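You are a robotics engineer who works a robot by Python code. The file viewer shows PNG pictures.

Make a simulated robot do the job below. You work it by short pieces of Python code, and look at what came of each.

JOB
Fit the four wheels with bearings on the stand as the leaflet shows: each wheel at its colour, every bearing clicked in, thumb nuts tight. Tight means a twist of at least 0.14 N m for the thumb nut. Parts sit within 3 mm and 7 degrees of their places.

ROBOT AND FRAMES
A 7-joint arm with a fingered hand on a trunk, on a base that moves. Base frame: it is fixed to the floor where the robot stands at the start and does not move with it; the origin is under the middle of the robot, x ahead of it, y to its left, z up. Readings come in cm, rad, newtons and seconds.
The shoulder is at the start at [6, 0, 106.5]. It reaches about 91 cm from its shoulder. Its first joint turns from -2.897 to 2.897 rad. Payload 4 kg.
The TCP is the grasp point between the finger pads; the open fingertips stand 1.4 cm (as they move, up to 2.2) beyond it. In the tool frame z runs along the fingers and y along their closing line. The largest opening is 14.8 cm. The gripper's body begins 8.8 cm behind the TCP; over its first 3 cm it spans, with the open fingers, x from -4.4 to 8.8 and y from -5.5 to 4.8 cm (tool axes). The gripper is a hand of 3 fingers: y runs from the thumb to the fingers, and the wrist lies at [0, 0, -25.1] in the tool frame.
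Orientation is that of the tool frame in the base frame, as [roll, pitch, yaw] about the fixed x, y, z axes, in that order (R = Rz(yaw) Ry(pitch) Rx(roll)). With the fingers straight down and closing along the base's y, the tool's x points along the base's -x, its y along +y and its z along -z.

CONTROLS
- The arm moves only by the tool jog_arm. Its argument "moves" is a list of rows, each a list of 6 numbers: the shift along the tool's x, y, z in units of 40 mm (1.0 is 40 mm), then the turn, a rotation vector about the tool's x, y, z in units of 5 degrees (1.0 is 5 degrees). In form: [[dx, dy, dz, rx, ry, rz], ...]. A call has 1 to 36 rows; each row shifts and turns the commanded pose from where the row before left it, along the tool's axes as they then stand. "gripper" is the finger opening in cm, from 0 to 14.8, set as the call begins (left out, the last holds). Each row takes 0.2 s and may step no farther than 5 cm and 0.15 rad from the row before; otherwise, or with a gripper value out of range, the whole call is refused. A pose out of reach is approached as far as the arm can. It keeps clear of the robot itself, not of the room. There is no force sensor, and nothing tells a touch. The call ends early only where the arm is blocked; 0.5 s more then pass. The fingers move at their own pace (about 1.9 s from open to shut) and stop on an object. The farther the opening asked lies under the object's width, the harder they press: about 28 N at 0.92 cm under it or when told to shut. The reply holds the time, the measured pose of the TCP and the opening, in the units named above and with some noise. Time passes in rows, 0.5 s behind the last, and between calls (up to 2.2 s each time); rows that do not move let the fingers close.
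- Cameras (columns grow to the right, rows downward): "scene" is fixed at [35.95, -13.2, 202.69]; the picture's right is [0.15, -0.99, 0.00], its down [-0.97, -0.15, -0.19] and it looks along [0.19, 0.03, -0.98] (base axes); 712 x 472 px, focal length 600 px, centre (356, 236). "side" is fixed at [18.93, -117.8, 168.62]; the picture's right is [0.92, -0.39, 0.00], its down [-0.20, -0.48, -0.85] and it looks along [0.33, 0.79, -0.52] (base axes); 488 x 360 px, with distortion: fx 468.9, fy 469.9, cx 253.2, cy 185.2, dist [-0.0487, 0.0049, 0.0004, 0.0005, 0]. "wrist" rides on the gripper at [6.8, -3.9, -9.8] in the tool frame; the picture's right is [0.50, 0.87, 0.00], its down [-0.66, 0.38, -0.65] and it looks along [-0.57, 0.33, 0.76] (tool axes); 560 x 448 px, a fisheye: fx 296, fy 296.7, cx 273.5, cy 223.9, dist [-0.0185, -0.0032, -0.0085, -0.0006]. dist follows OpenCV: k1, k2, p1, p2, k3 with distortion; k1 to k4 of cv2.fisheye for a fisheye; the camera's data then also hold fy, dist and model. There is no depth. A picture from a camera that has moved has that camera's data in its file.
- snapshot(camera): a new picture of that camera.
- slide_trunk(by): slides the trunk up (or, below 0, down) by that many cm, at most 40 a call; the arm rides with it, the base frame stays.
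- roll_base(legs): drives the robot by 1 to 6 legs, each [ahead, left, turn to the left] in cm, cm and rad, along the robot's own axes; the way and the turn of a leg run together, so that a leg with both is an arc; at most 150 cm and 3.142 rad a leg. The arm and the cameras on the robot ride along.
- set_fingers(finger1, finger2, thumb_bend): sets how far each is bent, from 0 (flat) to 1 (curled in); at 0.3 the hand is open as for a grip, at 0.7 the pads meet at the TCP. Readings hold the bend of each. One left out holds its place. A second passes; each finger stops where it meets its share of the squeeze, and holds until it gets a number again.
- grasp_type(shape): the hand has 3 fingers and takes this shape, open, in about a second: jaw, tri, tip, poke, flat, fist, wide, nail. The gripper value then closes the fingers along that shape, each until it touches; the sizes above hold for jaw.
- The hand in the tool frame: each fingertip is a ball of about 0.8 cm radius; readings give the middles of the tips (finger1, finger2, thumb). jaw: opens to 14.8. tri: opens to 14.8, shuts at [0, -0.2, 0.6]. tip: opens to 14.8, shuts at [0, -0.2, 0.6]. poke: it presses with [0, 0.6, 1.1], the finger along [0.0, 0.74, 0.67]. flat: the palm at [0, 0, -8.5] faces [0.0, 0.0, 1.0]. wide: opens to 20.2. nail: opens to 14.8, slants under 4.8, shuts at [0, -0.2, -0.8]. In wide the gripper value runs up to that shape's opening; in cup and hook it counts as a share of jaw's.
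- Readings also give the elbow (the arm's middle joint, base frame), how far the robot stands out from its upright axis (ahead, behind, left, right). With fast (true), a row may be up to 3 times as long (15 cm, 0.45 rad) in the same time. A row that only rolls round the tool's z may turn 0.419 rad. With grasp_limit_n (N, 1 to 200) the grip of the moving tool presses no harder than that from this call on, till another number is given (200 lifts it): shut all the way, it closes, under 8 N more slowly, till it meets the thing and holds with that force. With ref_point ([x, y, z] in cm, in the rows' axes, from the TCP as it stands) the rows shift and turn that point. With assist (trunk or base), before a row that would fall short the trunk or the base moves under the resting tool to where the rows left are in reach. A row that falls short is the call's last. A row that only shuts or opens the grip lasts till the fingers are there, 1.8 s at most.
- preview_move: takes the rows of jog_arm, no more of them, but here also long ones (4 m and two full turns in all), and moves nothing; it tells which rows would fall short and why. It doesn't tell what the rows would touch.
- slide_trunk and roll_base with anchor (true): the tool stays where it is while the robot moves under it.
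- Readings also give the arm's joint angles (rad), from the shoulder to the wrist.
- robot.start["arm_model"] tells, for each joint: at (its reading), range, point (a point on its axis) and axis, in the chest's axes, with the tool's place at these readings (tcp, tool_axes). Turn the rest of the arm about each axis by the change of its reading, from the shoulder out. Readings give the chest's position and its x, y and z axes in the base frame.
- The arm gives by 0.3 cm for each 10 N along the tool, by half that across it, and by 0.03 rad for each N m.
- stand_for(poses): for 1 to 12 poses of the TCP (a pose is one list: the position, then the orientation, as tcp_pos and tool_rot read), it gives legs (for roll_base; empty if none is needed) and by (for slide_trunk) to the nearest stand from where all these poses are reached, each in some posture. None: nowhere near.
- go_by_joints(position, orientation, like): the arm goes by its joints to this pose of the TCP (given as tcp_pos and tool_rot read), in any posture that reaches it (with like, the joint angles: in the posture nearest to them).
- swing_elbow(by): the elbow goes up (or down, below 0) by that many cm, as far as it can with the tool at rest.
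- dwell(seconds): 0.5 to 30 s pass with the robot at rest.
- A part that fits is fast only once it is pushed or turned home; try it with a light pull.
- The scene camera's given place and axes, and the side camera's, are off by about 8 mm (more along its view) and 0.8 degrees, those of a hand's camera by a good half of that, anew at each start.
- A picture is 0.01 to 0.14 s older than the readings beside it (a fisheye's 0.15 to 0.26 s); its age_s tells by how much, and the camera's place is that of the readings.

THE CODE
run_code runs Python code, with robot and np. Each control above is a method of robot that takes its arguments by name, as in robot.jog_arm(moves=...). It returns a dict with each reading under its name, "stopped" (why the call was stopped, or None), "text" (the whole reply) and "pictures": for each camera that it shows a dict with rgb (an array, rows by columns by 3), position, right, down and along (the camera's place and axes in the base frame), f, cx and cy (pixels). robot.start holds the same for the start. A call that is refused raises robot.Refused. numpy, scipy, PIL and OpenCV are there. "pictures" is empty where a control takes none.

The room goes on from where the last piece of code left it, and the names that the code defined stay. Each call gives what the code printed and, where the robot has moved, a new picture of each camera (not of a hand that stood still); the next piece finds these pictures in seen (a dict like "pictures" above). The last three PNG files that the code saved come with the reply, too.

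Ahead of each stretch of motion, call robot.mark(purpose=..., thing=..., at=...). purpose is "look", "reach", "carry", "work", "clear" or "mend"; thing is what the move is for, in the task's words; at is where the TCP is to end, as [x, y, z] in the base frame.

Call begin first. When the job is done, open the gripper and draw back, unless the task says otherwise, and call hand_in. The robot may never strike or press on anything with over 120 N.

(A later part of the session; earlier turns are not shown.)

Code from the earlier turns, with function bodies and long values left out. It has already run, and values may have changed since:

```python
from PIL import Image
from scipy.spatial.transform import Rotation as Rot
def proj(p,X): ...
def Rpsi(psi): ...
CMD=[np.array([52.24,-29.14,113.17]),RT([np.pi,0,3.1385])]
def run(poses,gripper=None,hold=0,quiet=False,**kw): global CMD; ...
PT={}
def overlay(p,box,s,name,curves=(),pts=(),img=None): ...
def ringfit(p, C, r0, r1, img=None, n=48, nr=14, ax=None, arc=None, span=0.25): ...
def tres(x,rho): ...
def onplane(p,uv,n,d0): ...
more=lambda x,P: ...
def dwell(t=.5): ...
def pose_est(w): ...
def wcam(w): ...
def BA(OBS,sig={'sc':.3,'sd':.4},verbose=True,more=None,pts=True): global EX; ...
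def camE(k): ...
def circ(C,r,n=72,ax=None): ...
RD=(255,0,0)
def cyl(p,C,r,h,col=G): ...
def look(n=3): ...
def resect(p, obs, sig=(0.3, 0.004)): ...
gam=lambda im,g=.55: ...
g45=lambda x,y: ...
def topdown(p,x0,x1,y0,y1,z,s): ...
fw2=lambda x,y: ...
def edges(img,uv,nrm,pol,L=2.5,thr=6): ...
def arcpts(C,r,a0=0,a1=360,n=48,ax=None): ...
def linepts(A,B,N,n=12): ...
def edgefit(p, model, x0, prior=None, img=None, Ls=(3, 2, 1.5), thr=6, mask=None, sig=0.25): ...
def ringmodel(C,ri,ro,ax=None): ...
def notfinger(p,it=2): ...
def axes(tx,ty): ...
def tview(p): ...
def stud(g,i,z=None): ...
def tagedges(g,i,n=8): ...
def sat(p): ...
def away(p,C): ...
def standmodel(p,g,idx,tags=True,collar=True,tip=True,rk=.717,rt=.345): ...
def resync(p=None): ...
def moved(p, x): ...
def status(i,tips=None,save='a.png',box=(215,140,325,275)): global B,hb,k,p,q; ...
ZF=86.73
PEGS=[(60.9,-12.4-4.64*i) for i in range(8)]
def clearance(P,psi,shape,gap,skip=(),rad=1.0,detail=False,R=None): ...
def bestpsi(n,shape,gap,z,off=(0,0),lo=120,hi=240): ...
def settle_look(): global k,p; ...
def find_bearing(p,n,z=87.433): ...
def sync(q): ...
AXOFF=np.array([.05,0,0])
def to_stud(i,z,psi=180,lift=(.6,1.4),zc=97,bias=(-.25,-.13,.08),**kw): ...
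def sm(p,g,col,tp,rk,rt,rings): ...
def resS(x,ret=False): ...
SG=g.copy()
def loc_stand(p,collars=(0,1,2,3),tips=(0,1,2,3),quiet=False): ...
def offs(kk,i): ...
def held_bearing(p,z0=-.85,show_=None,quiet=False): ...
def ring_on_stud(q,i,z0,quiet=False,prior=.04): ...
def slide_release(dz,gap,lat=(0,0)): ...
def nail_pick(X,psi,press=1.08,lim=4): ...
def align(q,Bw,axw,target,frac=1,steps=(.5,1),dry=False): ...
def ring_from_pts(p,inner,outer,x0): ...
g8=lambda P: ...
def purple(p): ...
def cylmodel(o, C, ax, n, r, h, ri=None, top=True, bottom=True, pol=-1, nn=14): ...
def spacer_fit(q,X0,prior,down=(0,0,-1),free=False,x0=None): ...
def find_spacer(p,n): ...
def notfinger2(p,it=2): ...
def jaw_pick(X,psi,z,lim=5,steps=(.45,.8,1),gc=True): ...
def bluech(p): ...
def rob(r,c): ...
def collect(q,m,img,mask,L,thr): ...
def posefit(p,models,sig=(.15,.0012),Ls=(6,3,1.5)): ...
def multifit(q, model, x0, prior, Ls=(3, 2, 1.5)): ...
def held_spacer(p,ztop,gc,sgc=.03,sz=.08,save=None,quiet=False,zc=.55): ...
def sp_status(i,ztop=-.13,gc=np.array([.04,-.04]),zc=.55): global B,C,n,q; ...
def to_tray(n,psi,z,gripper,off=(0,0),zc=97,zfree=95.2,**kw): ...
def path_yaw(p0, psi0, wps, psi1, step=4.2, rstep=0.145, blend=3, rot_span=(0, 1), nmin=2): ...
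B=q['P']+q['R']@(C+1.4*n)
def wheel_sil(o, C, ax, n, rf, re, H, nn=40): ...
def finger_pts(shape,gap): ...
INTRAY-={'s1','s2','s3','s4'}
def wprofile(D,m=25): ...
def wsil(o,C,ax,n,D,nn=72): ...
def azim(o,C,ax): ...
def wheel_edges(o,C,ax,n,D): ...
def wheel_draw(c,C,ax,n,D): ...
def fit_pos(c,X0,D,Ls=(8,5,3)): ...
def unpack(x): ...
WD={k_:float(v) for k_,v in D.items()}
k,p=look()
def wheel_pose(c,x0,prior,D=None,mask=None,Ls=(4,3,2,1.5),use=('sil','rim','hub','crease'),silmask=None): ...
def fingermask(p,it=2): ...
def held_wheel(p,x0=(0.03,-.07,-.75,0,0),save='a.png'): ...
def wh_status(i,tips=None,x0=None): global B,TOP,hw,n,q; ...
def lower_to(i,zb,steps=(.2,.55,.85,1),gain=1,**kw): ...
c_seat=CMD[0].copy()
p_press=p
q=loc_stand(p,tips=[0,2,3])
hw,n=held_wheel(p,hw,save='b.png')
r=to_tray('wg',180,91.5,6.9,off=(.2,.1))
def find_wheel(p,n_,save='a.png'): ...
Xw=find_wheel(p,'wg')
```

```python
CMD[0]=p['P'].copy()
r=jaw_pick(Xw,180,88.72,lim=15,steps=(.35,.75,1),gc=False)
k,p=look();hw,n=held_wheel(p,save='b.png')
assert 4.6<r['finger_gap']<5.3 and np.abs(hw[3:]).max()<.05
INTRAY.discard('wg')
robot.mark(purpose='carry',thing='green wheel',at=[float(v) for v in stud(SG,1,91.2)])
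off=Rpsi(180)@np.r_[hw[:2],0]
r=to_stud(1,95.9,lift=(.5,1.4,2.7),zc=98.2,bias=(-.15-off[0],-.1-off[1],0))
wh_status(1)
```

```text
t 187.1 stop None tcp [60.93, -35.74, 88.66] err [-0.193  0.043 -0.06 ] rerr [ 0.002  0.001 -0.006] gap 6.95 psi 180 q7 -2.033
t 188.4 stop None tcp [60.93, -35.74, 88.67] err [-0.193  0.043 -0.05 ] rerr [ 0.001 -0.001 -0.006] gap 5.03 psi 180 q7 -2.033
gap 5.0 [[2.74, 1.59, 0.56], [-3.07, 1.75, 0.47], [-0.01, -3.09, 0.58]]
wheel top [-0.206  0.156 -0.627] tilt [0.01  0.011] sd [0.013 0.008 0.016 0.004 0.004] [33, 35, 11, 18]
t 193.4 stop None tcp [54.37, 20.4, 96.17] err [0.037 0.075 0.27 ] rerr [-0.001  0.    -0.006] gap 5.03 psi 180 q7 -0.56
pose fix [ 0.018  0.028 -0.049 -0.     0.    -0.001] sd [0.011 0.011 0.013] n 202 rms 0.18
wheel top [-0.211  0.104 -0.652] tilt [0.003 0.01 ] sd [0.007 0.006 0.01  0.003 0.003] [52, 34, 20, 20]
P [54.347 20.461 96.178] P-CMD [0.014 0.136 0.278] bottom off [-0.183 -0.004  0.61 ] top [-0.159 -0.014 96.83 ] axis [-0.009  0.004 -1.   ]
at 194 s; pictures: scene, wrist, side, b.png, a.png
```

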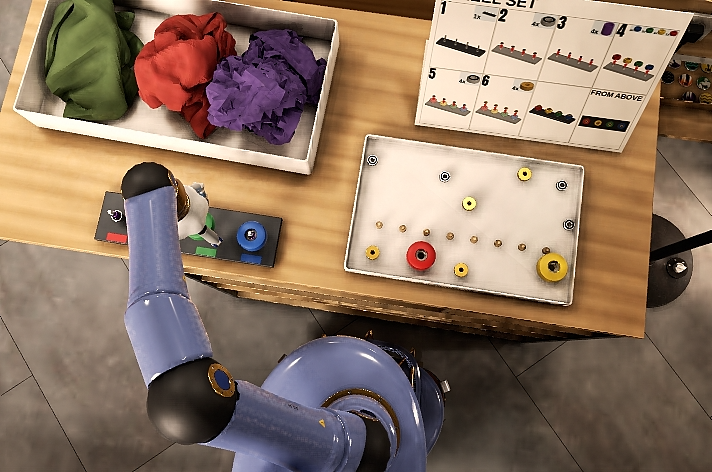

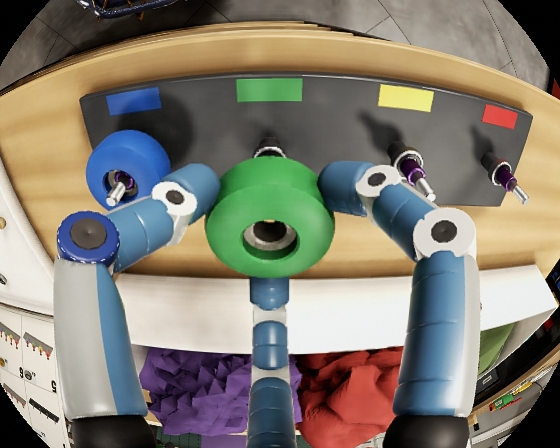

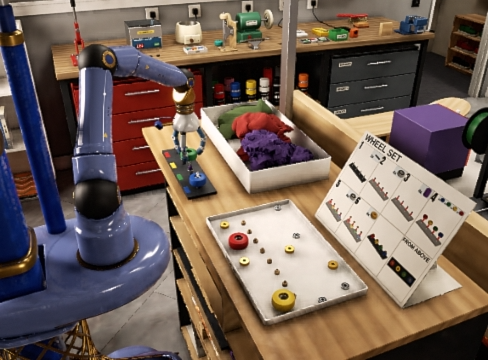

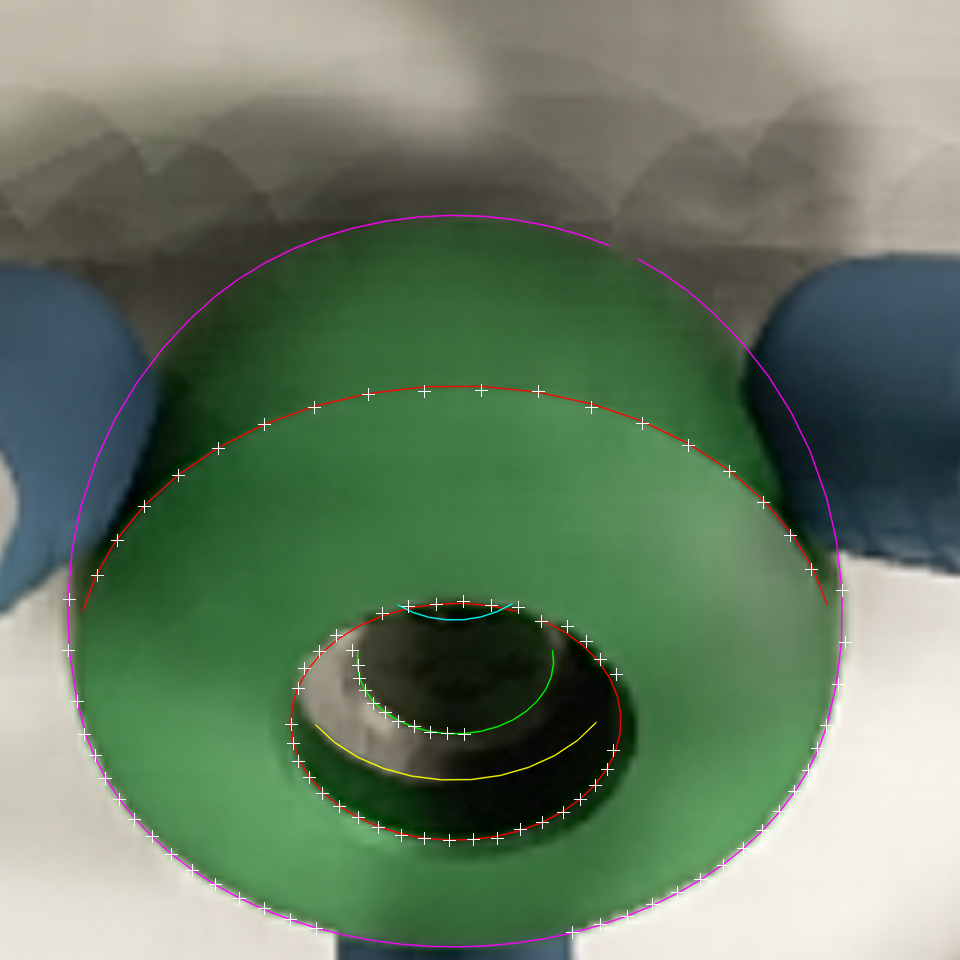

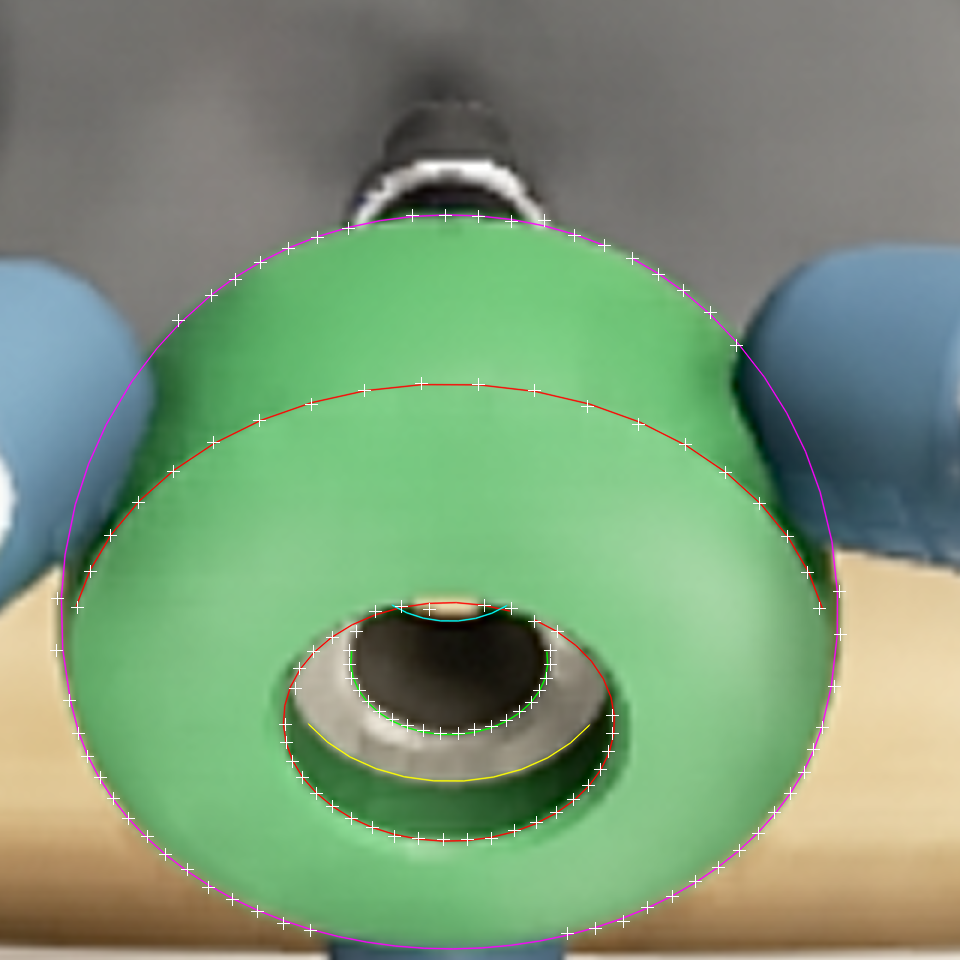

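```python
def seat_wheel(i,name):
    global p_press,c_seat
    CMD[0]=q['P'].copy()
    lower_to(i,90.8);wh_status(i)
    o=B-stud(SG,i,0)-AXOFF
    assert np.hypot(o[0],o[1])<.25 and abs(q['P'][2]-CMD[0][2])<.25
    robot.mark(purpose='work',thing=name,at=[float(v) for v in stud(SG,i,91.1)])
    c0=CMD[0]-[.75*o[0],.75*o[1],0];dz=89.2-B[2];c_seat=c0+[0,0,dz]
    run([(c0+[0,0,dz*u],CMD[1]) for u in(.1,.35,.6,.8,1)]+[(c_seat-[0,0,d_],CMD[1]) for d_ in(.3,.6,.95)],grasp_limit_n=40)
    wh_status(i);p_press=p
    assert TOP[2]<92.05
    run([(c_seat-[0,0,.3],CMD[1]),(c_seat+[0,0,.2],CMD[1]),(c_seat+[0,0,.42],CMD[1])])
    wh_status(i)
    Image.fromarray(np.hstack([overlay(c,(235,205,305,285),9,None,img=gam(c['rgbf'],.7)) for c in(p_press,p)])).save('b.png')
seat_wheel(1,'green wheel')
```

```text
t 195.2 stop None tcp [54.59, 20.55, 92.82] err [ 0.061  0.085 -0.06 ] rerr [ 0.001 -0.001 -0.006] gap 5.03 psi 180 q7 -0.59
pose fix [ 0.025 -0.053  0.027 -0.     0.    -0.   ] sd [0.008 0.009 0.012] n 193 rms 0.13
wheel top [-0.198  0.068 -0.649] tilt [0.    0.013] sd [0.007 0.005 0.01  0.003 0.003] [52, 35, 16, 20]
P [54.702 20.479 92.916] P-CMD [0.173 0.014 0.035] bottom off [ 0.139 -0.001 -2.655] top [ 0.167 -0.02  93.565] axis [-0.011  0.007 -1.   ]
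t 197.6 stop None tcp [54.65, 20.46, 91.08] err [ 0.225 -0.005  0.782] rerr [ 0.007 -0.01  -0.006] gap 5.09 psi 180 q7 -0.618
pose fix [-0.056 -0.067  0.005 -0.    -0.    -0.   ] sd [0.006 0.007 0.009] n 189 rms 0.17
wheel top [-0.204  0.212 -0.829] tilt [0.006 0.008] sd [0.007 0.006 0.01  0.003 0.003] [48, 34, 15, 20]
P [54.473 20.364 91.076] P-CMD [ 0.047 -0.101  0.778] bottom off [ 0.008 -0.004 -4.311] top [ 0.009 -0.019 91.908] axis [-0.     0.005 -1.   ]
t 199.1 stop None tcp [54.54, 20.3, 91.49] err [ 0.115 -0.165 -0.178] rerr [ 0.004 -0.004 -0.006] gap 5.06 psi 180 q7 -0.606
pose fix [-0.003  0.026  0.066 -0.001 -0.    -0.   ] sd [0.007 0.008 0.011] n 188 rms 0.16
wheel top [-0.237  0.213 -0.694] tilt [0.01  0.009] sd [0.007 0.006 0.01  0.003 0.003] [49, 29, 15, 18]
P [54.477 20.377 91.663] P-CMD [ 0.052 -0.088 -0.004] bottom off [ 0.021 -0.024 -3.862] top [ 0.049 -0.017 92.358] axis [-0.01  -0.002 -1.   ]
at 200 s; pictures: scene, wrist, side, a.png, b.png
```

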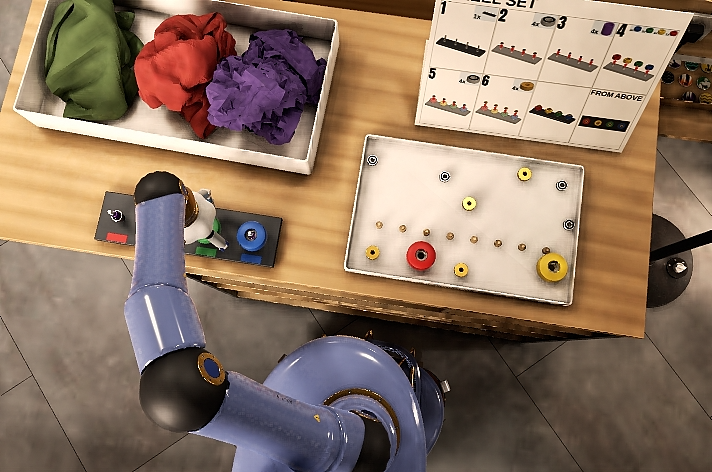

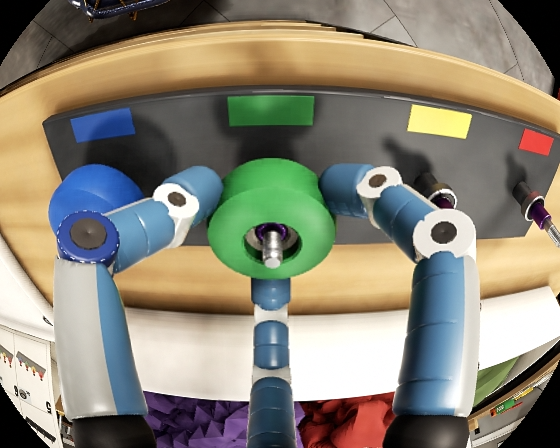

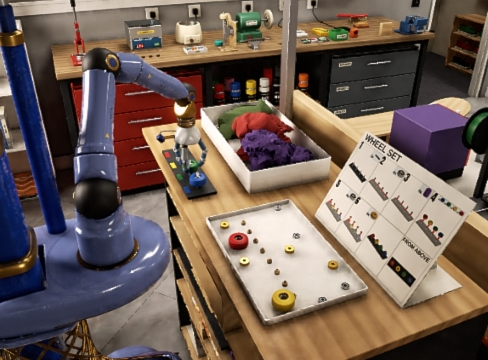

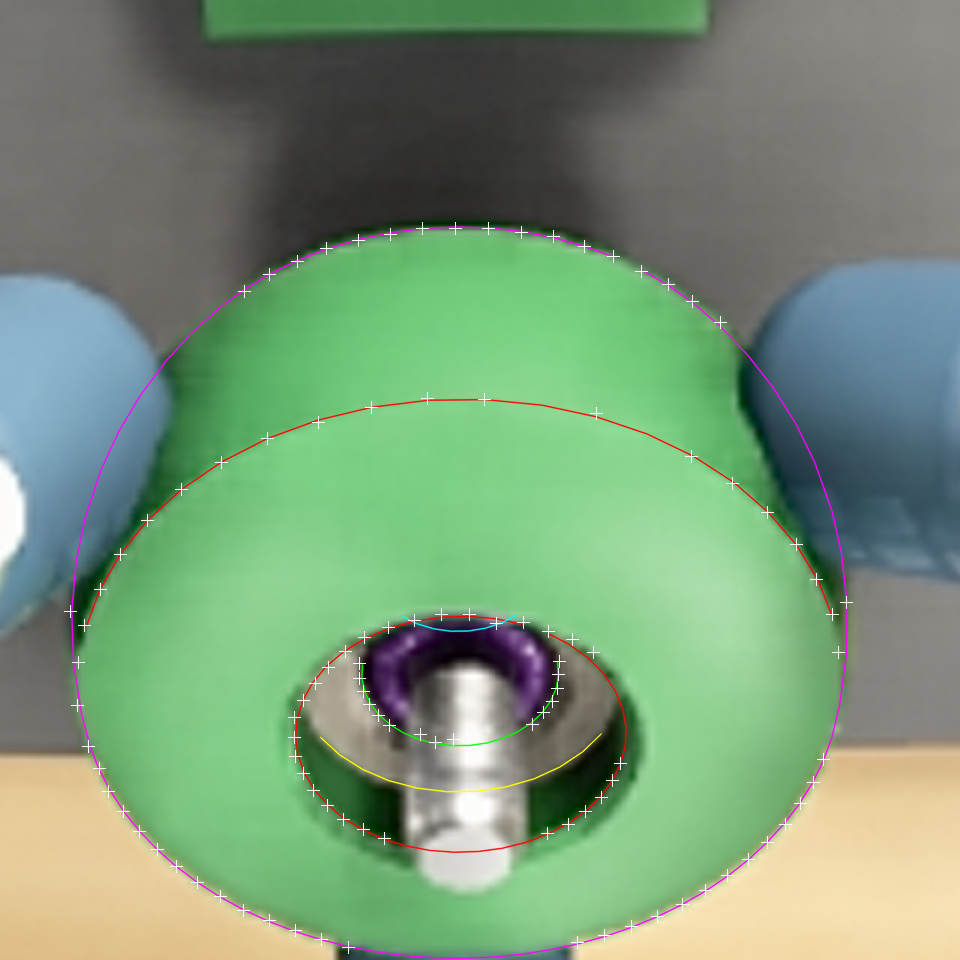

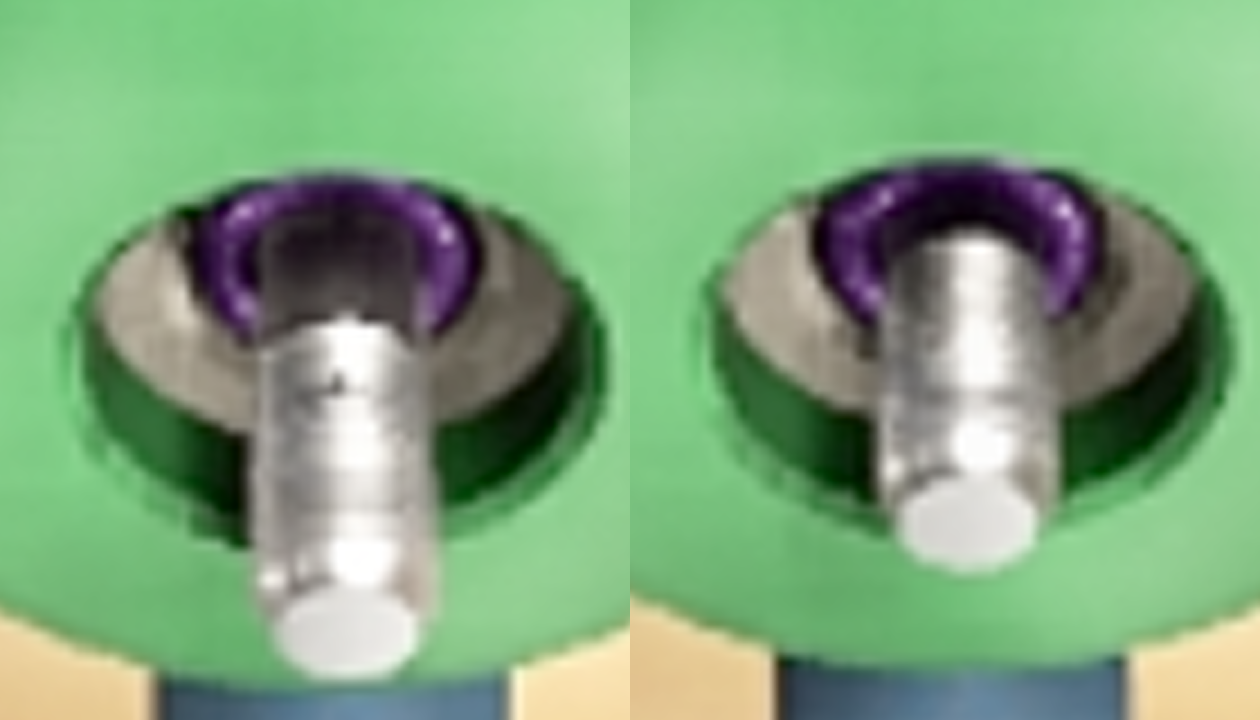

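```python
def leave_wheel(i,name):
    global q,hw,n
    run([(c_seat+[0,0,.1],CMD[1]),(c_seat+[0,0,-.2],CMD[1])])
    robot.mark(purpose='clear',thing=name,at=[float(v) for v in stud(SG,i,95.2)])
    run([],gripper=6.8,hold=1,grasp_limit_n=20)
    k,p=look();q=loc_stand(p,tips=[i]);hw,n=held_wheel(p,hw,save=None);print('top',q['P']+q['R']@hw[:3]-stud(SG,i,0),'axis',q['R']@n)
leave_wheel(1,'green wheel')
robot.mark(purpose='reach',thing='yellow wheel',at=[57.73,-46.34,88.75])
r=to_tray('wy',150,91.7,6.8,off=(.2,.1))
settle_look();Xw=find_wheel(p,'wy');print(clearance([*Xw[:2],88.72],150,'jaw',6.8,('wy',),rad=.85,detail=True))
```

```text
t 200.3 stop None tcp [54.43, 20.35, 91.11] err [ 0.005 -0.115  0.062] rerr [ 0.004 -0.004 -0.007] gap 5.06 psi 180 q7 -0.609
t 201.8 stop None tcp [54.3, 20.4, 91.17] err [-0.125 -0.065  0.122] rerr [ 0.004 -0.001 -0.007] gap 6.81 psi 180 q7 -0.609
pose fix [ 0.004 -0.059 -0.026 -0.001 -0.    -0.   ] sd [0.006 0.006 0.009] n 197 rms 0.16
wheel top [-0.316  0.279 -0.718] tilt [ 0.007 -0.004] sd [0.007 0.006 0.01  0.003 0.003] [62, 30, 12, 19]
top [ 0.073 -0.001 91.895] axis [ 0.001 -0.006 -1.   ]
t 206.5 stop None tcp [57.43, -46.49, 91.65] err [-0.499 -0.246 -0.05 ] rerr [ 0.004 -0.001 -0.008] gap 6.8 psi 150 q7 -1.747
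wheel wy [ 57.562 -46.114  89.404   0.004   0.016] vs map [-0.167  0.23 ] P [ 57.389 -46.409  91.554] [71, 33, 20, 15]
[(np.float64(1.25), 'wallR'), (np.float64(1.28), 'wallF'), (np.float64(1.78), 'peg7'), (np.float64(2.13), 'peg6')]
at 207 s; pictures: scene, wrist, side, a.png
```

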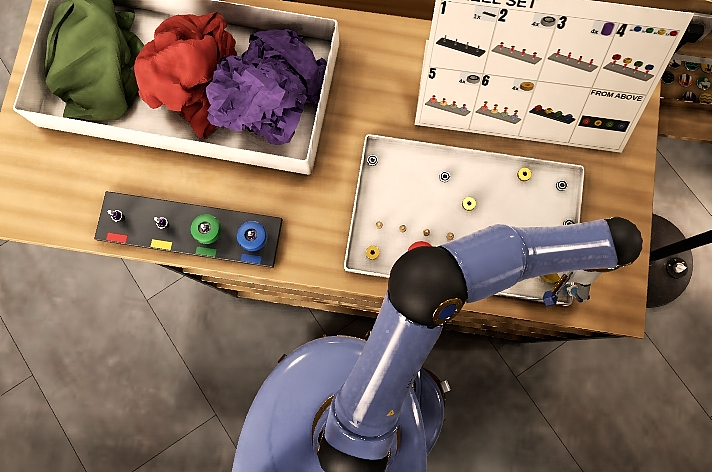

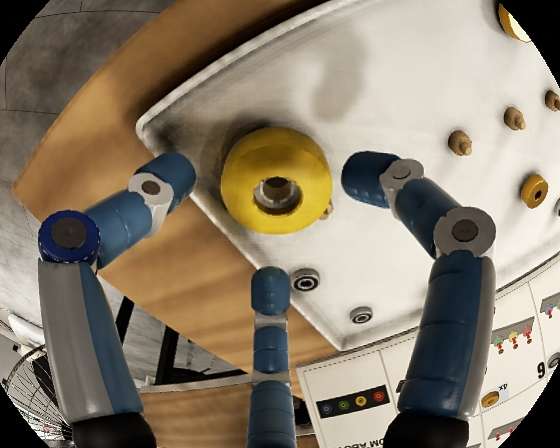

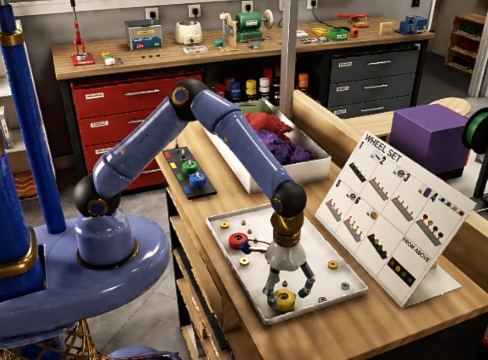

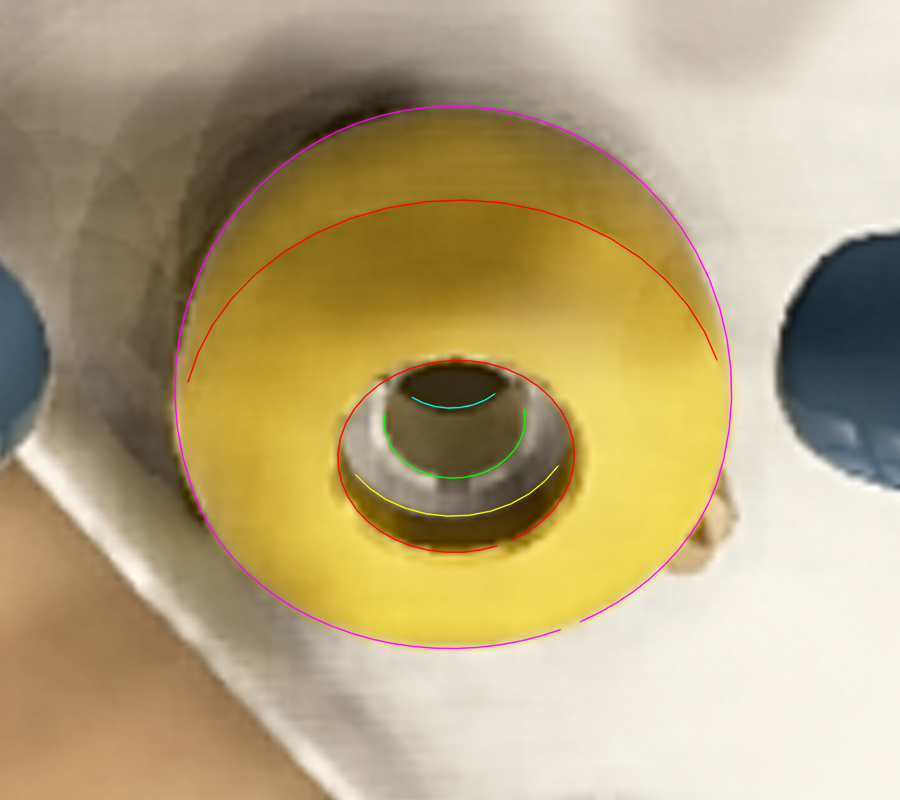

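```python
CMD[0]=p['P'].copy()
r=jaw_pick(Xw+[.05,0,0,0,0],150,88.72,lim=15,steps=(.35,.75,1),gc=False)
k,p=look();hw,n=held_wheel(p,save=None)
assert 4.6<r['finger_gap']<5.3 and np.abs(hw[3:]).max()<.05
INTRAY.discard('wy')
robot.mark(purpose='carry',thing='yellow wheel',at=[float(v) for v in stud(SG,2,91.2)])
off=Rpsi(180)@np.r_[hw[:2],0]
r=to_stud(2,95.8,lift=(.5,1.4,2.7),zc=98.2,bias=(-.25-off[0],-.2-off[1],0))
wh_status(2)
```

```text
t 207.8 stop None tcp [57.65, -46.18, 88.91] err [ 0.038 -0.066  0.19 ] rerr [ 0.002 -0.002 -0.008] gap 6.8 psi 150 q7 -1.761
t 209.2 stop None tcp [57.64, -46.17, 88.89] err [ 0.028 -0.056  0.17 ] rerr [ 0.002 -0.002 -0.008] gap 5.0 psi 150 q7 -1.761
gap 5.01 [[2.92, 1.66, 0.56], [-2.78, 1.66, 0.58], [0.02, -3.19, 0.66]]
wheel top [ 0.069  0.014 -0.643] tilt [ 0.01  -0.001] sd [0.007 0.006 0.01  0.003 0.003] [52, 38, 20, 17]
t 215.0 stop None tcp [55.3, 29.2, 95.86] err [0.73  0.074 0.06 ] rerr [-0.001 -0.001 -0.008] gap 5.02 psi 180 q7 -0.44
pose fix [ 0.008 -0.089 -0.038 -0.    -0.001  0.001] sd [0.01 0.01 0.01] n 220 rms 0.14
wheel top [ 0.006  0.035 -0.67 ] tilt [ 0.01  -0.001] sd [0.007 0.005 0.009 0.003 0.003] [55, 33, 20, 18]
P [55.284 29.211 95.809] P-CMD [0.714 0.085 0.009] bottom off [ 0.52  -0.152  0.26 ] top [ 0.527 -0.128 96.479] axis [-0.003 -0.009 -1.   ]
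at 215 s; pictures: scene, wrist, side, a.png
```

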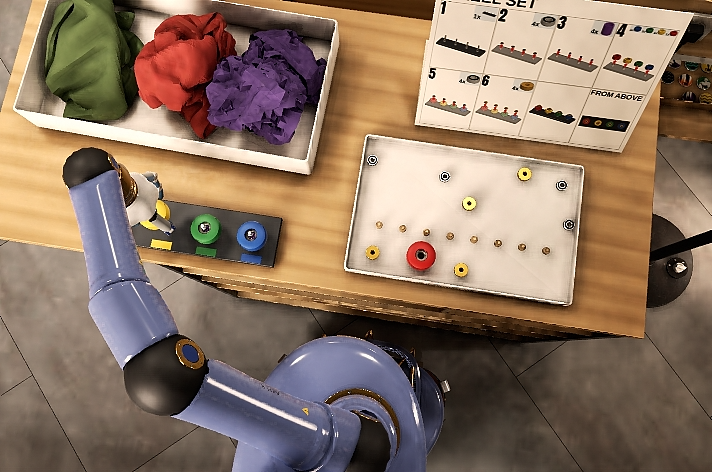

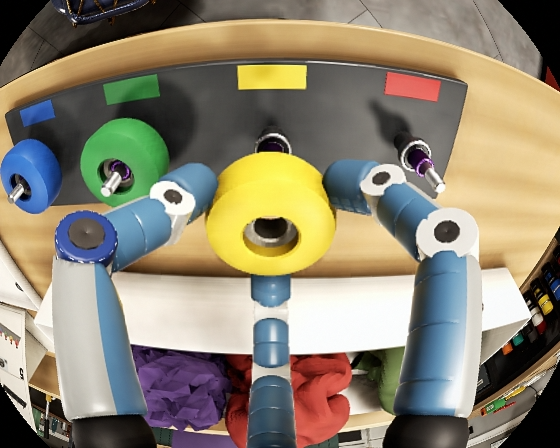

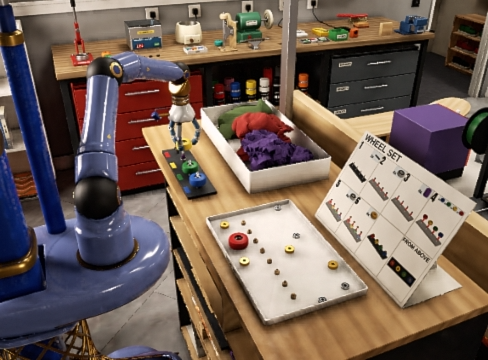

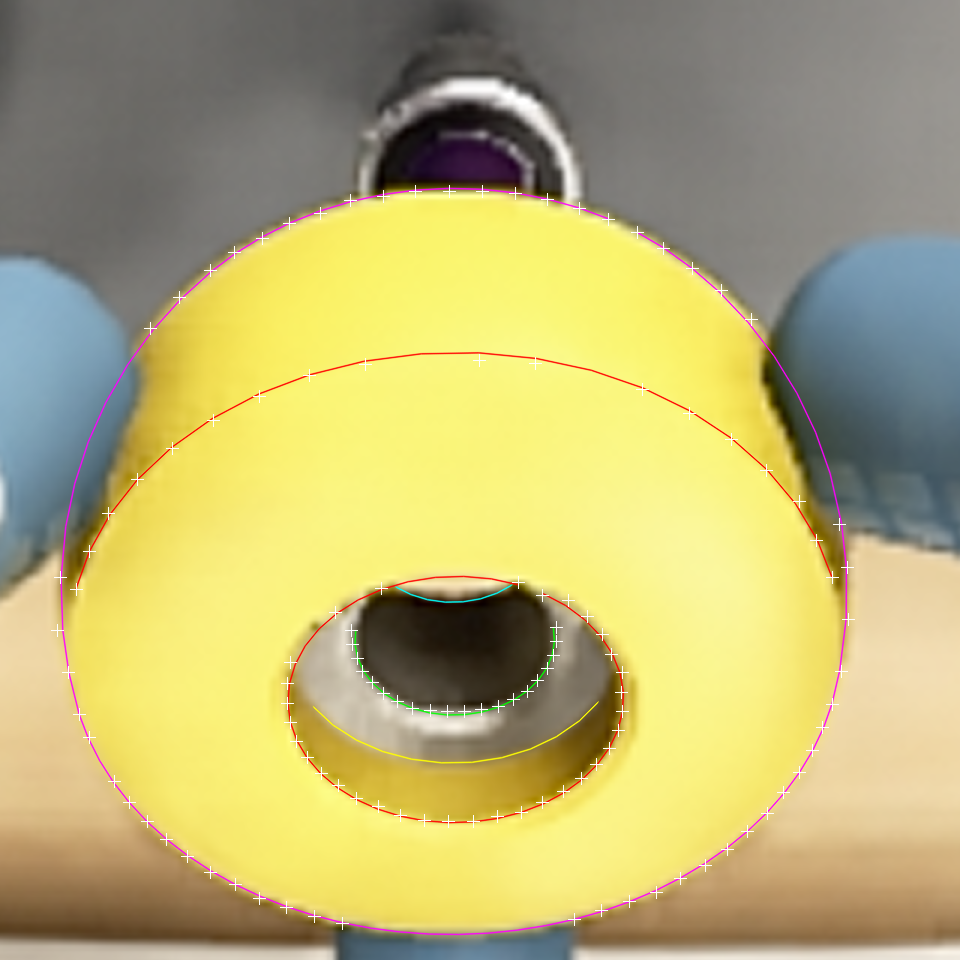

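```python
_lt=lower_to
def lower_to(i,zb,steps=(.08,.3,.6,.87,1),gain=1,**kw): return _lt(i,zb,steps,gain,**kw)
seat_wheel(2,'yellow wheel')
```

```text
t 216.9 stop None tcp [54.59, 29.49, 93.06] err [-0.174  0.127  0.198] rerr [-0.001 -0.001 -0.008] gap 5.02 psi 180 q7 -0.457
pose fix [ 0.043 -0.101 -0.021 -0.    -0.     0.001] sd [0.008 0.009 0.012] n 181 rms 0.14
wheel top [ 0.002  0.039 -0.662] tilt [ 0.012 -0.001] sd [0.007 0.005 0.009 0.003 0.003] [56, 38, 14, 17]
P [54.666 29.439 92.996] P-CMD [-0.097  0.076  0.134] bottom off [-0.098  0.07  -2.562] top [-0.084  0.102 93.658] axis [-0.005 -0.012 -1.   ]
t 219.4 stop None tcp [54.75, 29.51, 91.08] err [-0.087  0.2    0.894] rerr [ 0.003 -0.003 -0.006] gap 5.04 psi 180 q7 -0.468
pose fix [-0.02  -0.253  0.072  0.    -0.    -0.   ] sd [0.006 0.007 0.009] n 170 rms 0.15
wheel top [ 0.013  0.048 -0.824] tilt [0.005 0.004] sd [0.007 0.006 0.009 0.003 0.003] [55, 32, 16, 17]
P [54.762 29.292 91.103] P-CMD [-0.075 -0.019  0.917] bottom off [ 0.001 -0.032 -4.293] top [ 0.004 -0.035 91.927] axis [-0.001  0.001 -1.   ]
t 220.8 stop None tcp [54.85, 29.48, 91.55] err [ 0.013  0.17  -0.006] rerr [ 0.001 -0.    -0.008] gap 5.06 psi 180 q7 -0.461
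pose fix [-0.053 -0.084  0.059 -0.001 -0.     0.   ] sd [0.007 0.007 0.011] n 170 rms 0.15
wheel top [ 0.003  0.029 -0.73 ] tilt [0.004 0.006] sd [0.007 0.005 0.009 0.003 0.003] [55, 34, 18, 19]
P [54.82  29.386 91.695] P-CMD [-0.017  0.076  0.139] bottom off [ 0.047  0.039 -3.795] top [ 0.064  0.041 92.425] axis [-0.006 -0.001 -1.   ]
at 221 s; pictures: scene, wrist, side, a.png, b.png
```

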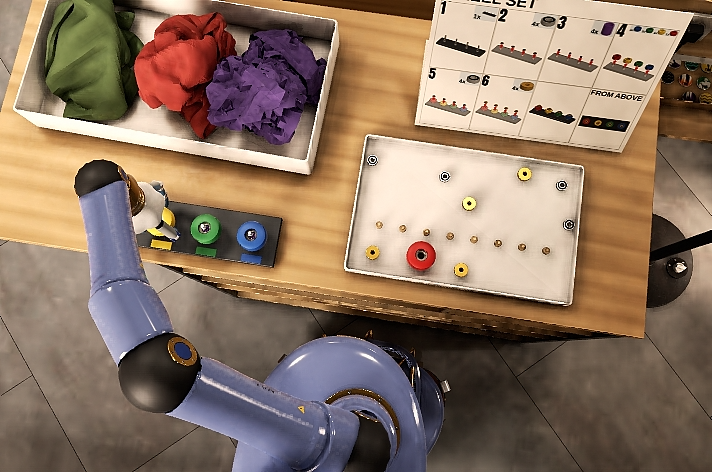

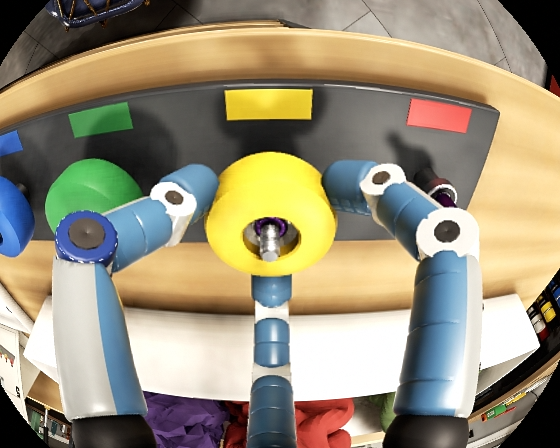

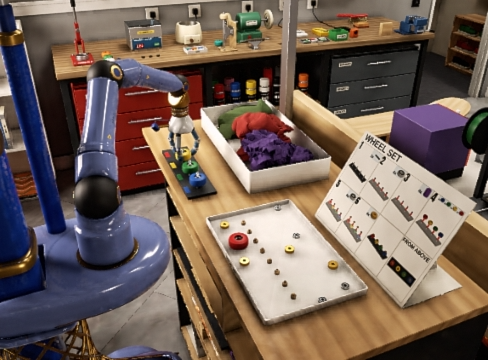

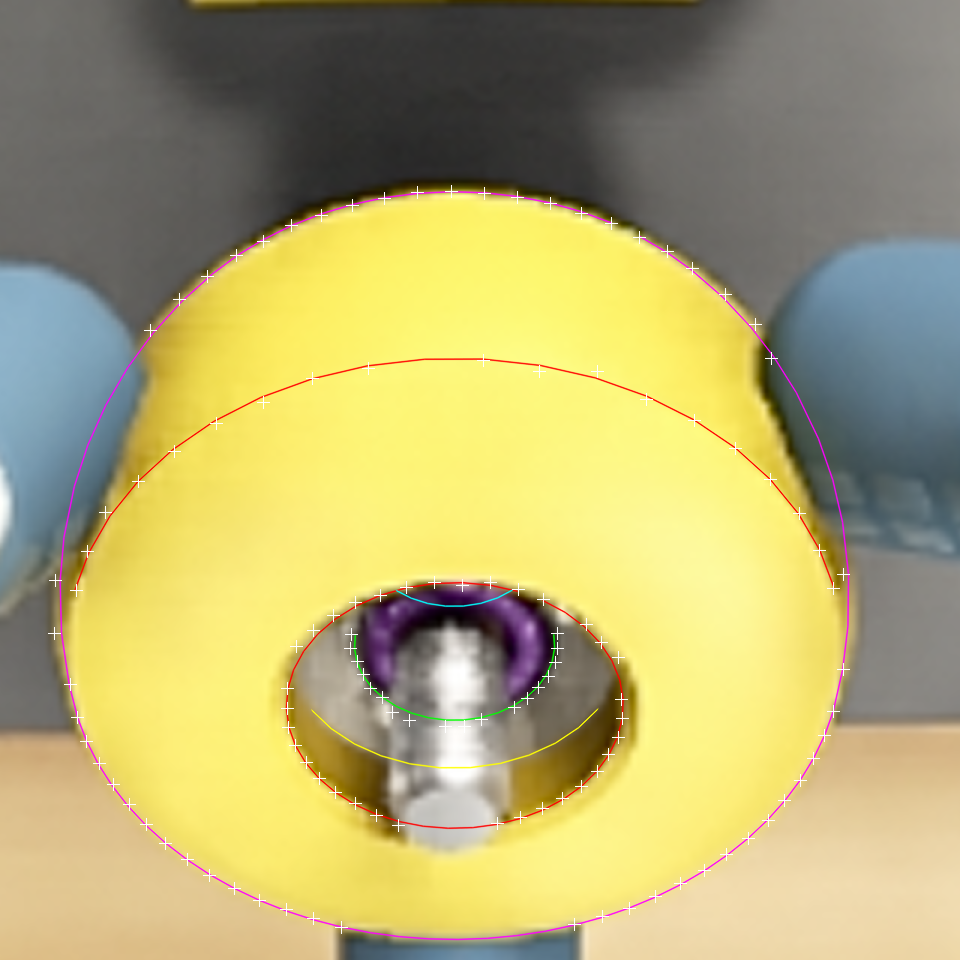

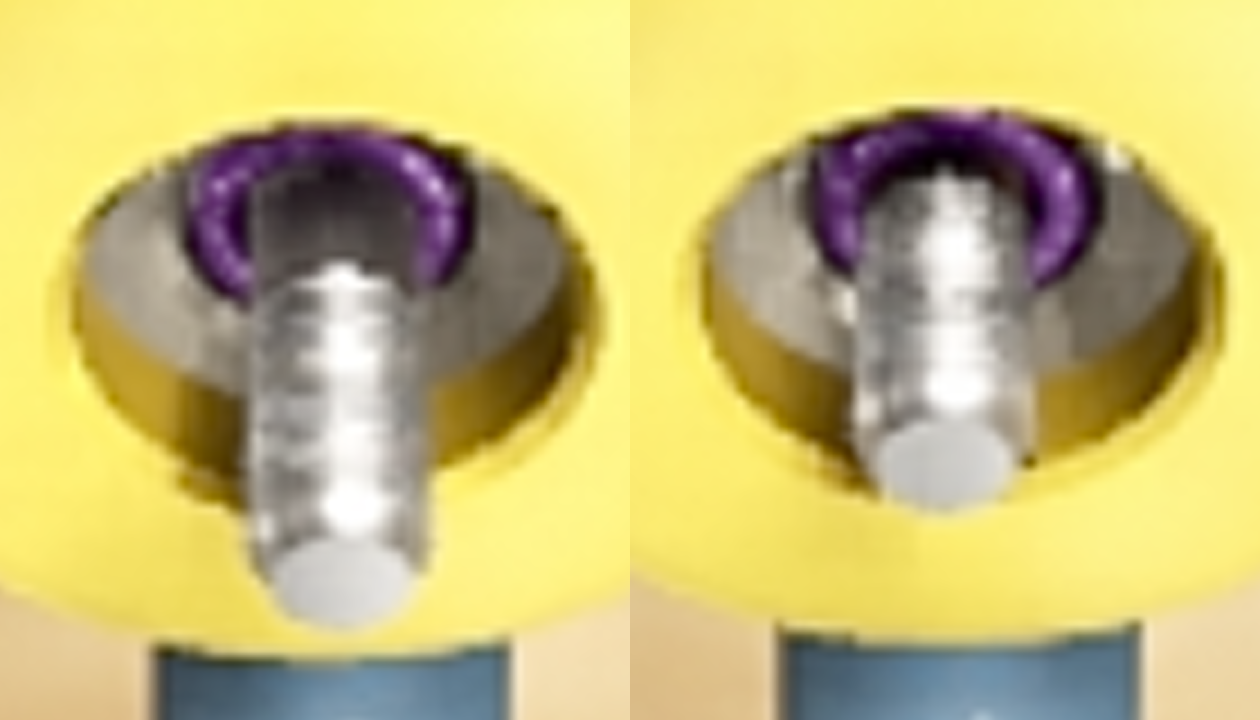

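```python
leave_wheel(2,'yellow wheel')
robot.mark(purpose='reach',thing='red wheel',at=[56.22,-21.05,88.75])
r=to_tray('wr',200,91.7,6.7,off=(.35,.15))
settle_look();Xw=find_wheel(p,'wr')
print([(s_,clearance([*Xw[:2],88.75],s_,'jaw',6.7,('wr',),rad=.85,detail=True)[:2]) for s_ in(195,200,205)])
overlay(p,(0,0,560,448),2,'b.png',curves=[(proj(p,circ([*c,ZF+1.2],.7)),RD) for c in PEGS]+[(proj(p,np.c_[np.full(30,51.55),np.linspace(-40,-8,30),np.full(30,88.12)]),RD)]);
```

```text
t 222.1 stop None tcp [54.69, 29.35, 91.33] err [-0.147  0.04   0.394] rerr [ 0.001 -0.    -0.008] gap 5.06 psi 180 q7 -0.463
t 223.3 stop None tcp [54.68, 29.31, 91.31] err [-0.157 -0.     0.374] rerr [ 0.001 -0.    -0.008] gap 6.9 psi 180 q7 -0.464
pose fix [-0.009 -0.087  0.009 -0.    -0.    -0.   ] sd [0.006 0.007 0.01 ] n 164 rms 0.13
wheel top [ 0.006  0.057 -0.746] tilt [0.005 0.003] sd [0.007 0.005 0.009 0.003 0.003] [65, 35, 18, 18]
top [ 0.049  0.014 91.927] axis [-0.005 -0.002 -1.   ]
t 227.1 stop None tcp [55.8, -20.93, 91.84] err [-0.77 -0.03  0.14] rerr [ 0.006 -0.001 -0.008] gap 6.86 psi 200 q7 -1.97
wheel wr [ 56.169 -21.115  89.389  -0.007   0.005] vs map [-0.051 -0.065] P [ 55.866 -20.88   91.785] [69, 35, 18, 16]
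[(195, [(np.float64(0.24), 'peg2'), (np.float64(0.72), 'wallF')]), (200, [(np.float64(0.49), 'wallF'), (np.float64(0.6), 'peg2')]), (205, [(np.float64(0.28), 'wallF'), (np.float64(0.9), 'peg1')])]
at 228 s; pictures: scene, wrist, side, a.png, b.png
```

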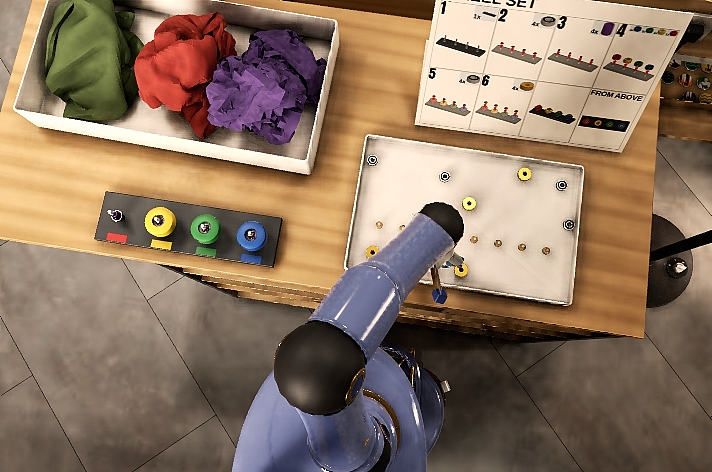

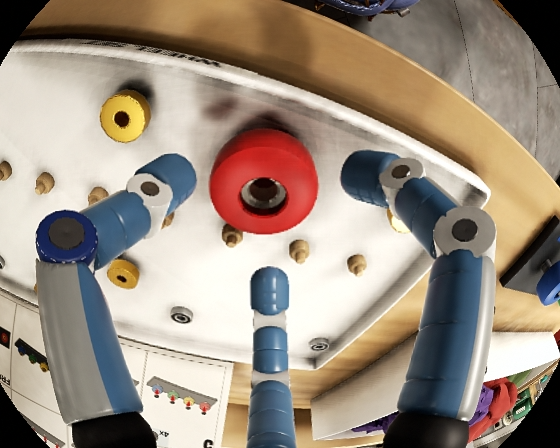

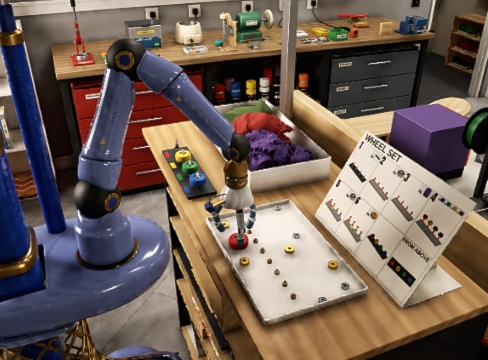

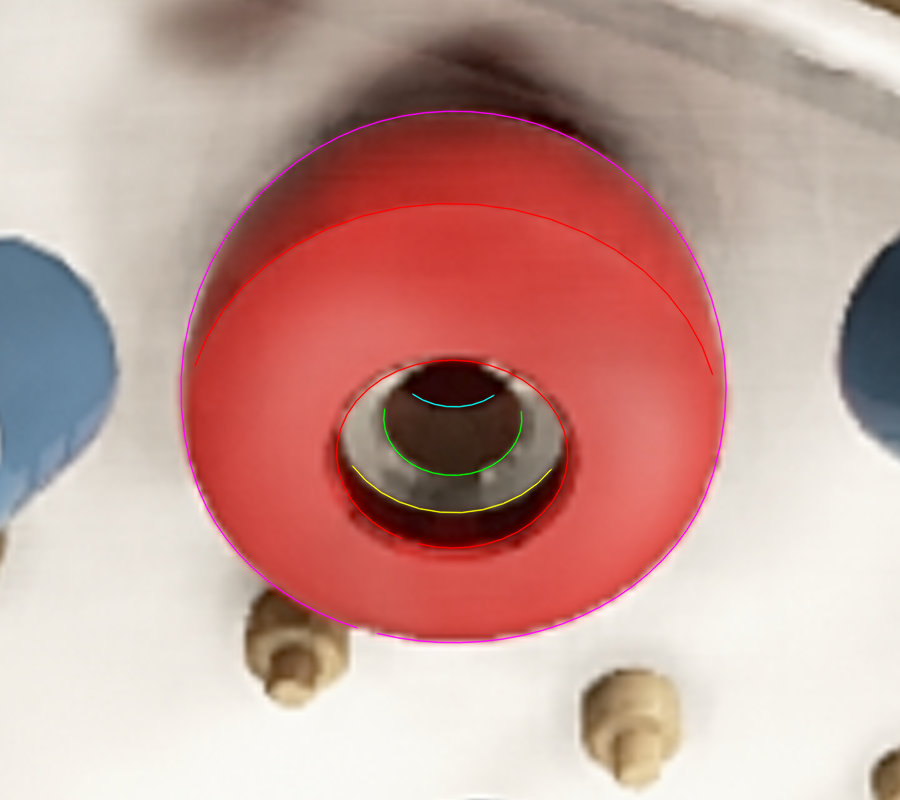

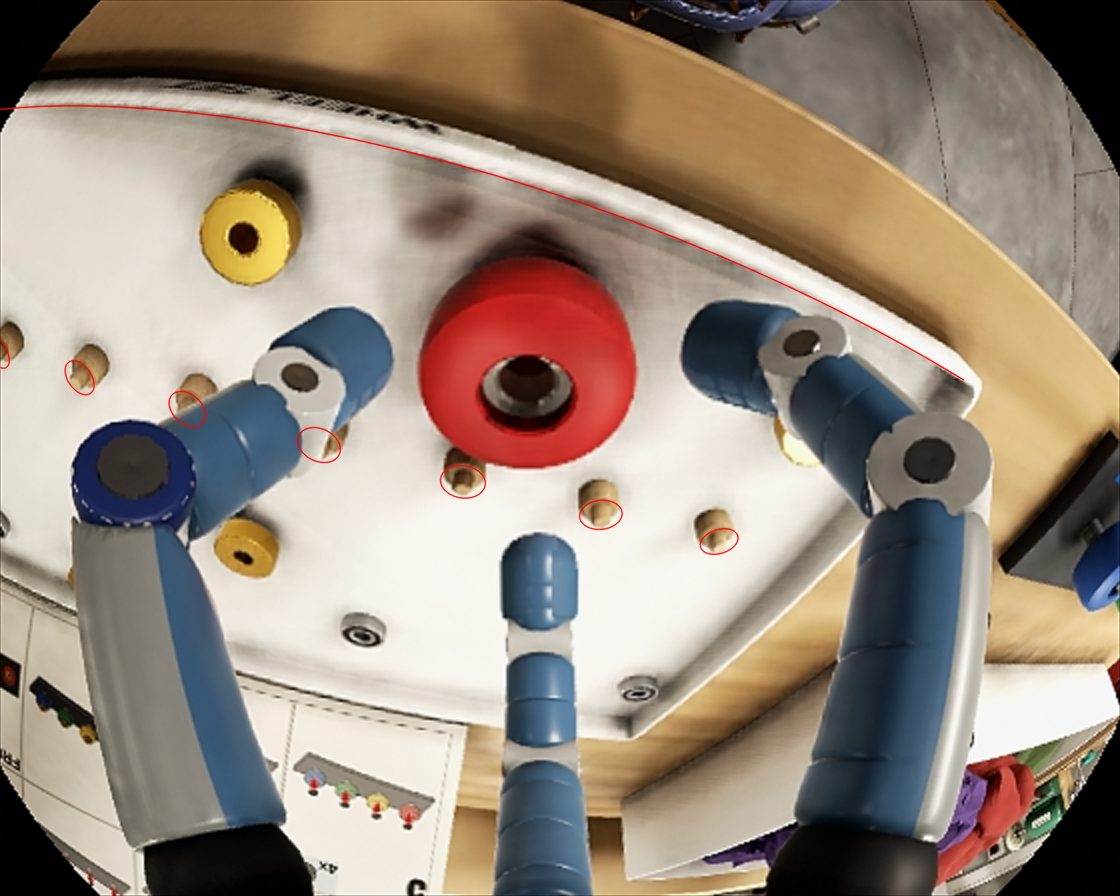

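```python
CMD[0]=p['P'].copy();CMD[1]=Rot.from_rotvec([0,0,-.007]).as_matrix()@CMD[1]
r=jaw_pick(Xw+[.03,0,0,0,0],200,88.72,lim=15,steps=(.25,.6,.88,1),gc=False)
k,p=look();hw,n=held_wheel(p,save=None)
assert 4.6<r['finger_gap']<5.3 and np.abs(hw[3:]).max()<.05
INTRAY.discard('wr')
robot.mark(purpose='carry',thing='red wheel',at=[float(v) for v in stud(SG,3,91.2)])
off=Rpsi(180)@np.r_[hw[:2],0]
r=to_stud(3,95.9,lift=(.5,1.4,2.7),zc=98.2,bias=(-.15-off[0],-.0-off[1],0))
wh_status(3)
```

```text
t 228.6 stop None tcp [56.36, -21.26, 88.56] err [ 0.161 -0.145 -0.16 ] rerr [ 0.003  0.001 -0.   ] gap 6.86 psi 200 q7 -2.068
t 230.3 stop None tcp [56.4, -21.27, 88.57] err [ 0.201 -0.155 -0.15 ] rerr [ 0.002 -0.001 -0.   ] gap 5.14 psi 200 q7 -2.07
gap 5.09 [[2.94, 1.67, 0.43], [-2.86, 1.51, 0.64], [-0.01, -3.24, 0.43]]
wheel top [ 0.179  0.004 -0.816] tilt [ 0.005 -0.001] sd [0.008 0.006 0.011 0.003 0.003] [50, 37, 13, 18]
t 235.5 stop None tcp [54.99, 38.33, 95.72] err [ 0.191  0.136 -0.18 ] rerr [ 0.001 -0.    -0.001] gap 5.06 psi 180 q7 -0.26
pose fix [ 0.006 -0.198 -0.046  0.    -0.001 -0.   ] sd [0.011 0.01  0.018] n 172 rms 0.12
wheel top [ 0.173 -0.018 -0.835] tilt [0.005 0.006] sd [0.007 0.005 0.009 0.003 0.003] [63, 33, 20, 20]
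P [55.011 38.232 95.769] P-CMD [ 0.211  0.038 -0.131] bottom off [0.038 0.016 0.384] top [ 0.055  0.014 96.604] axis [-0.006  0.    -1.   ]
at 236 s; pictures: scene, wrist, side, a.png
```

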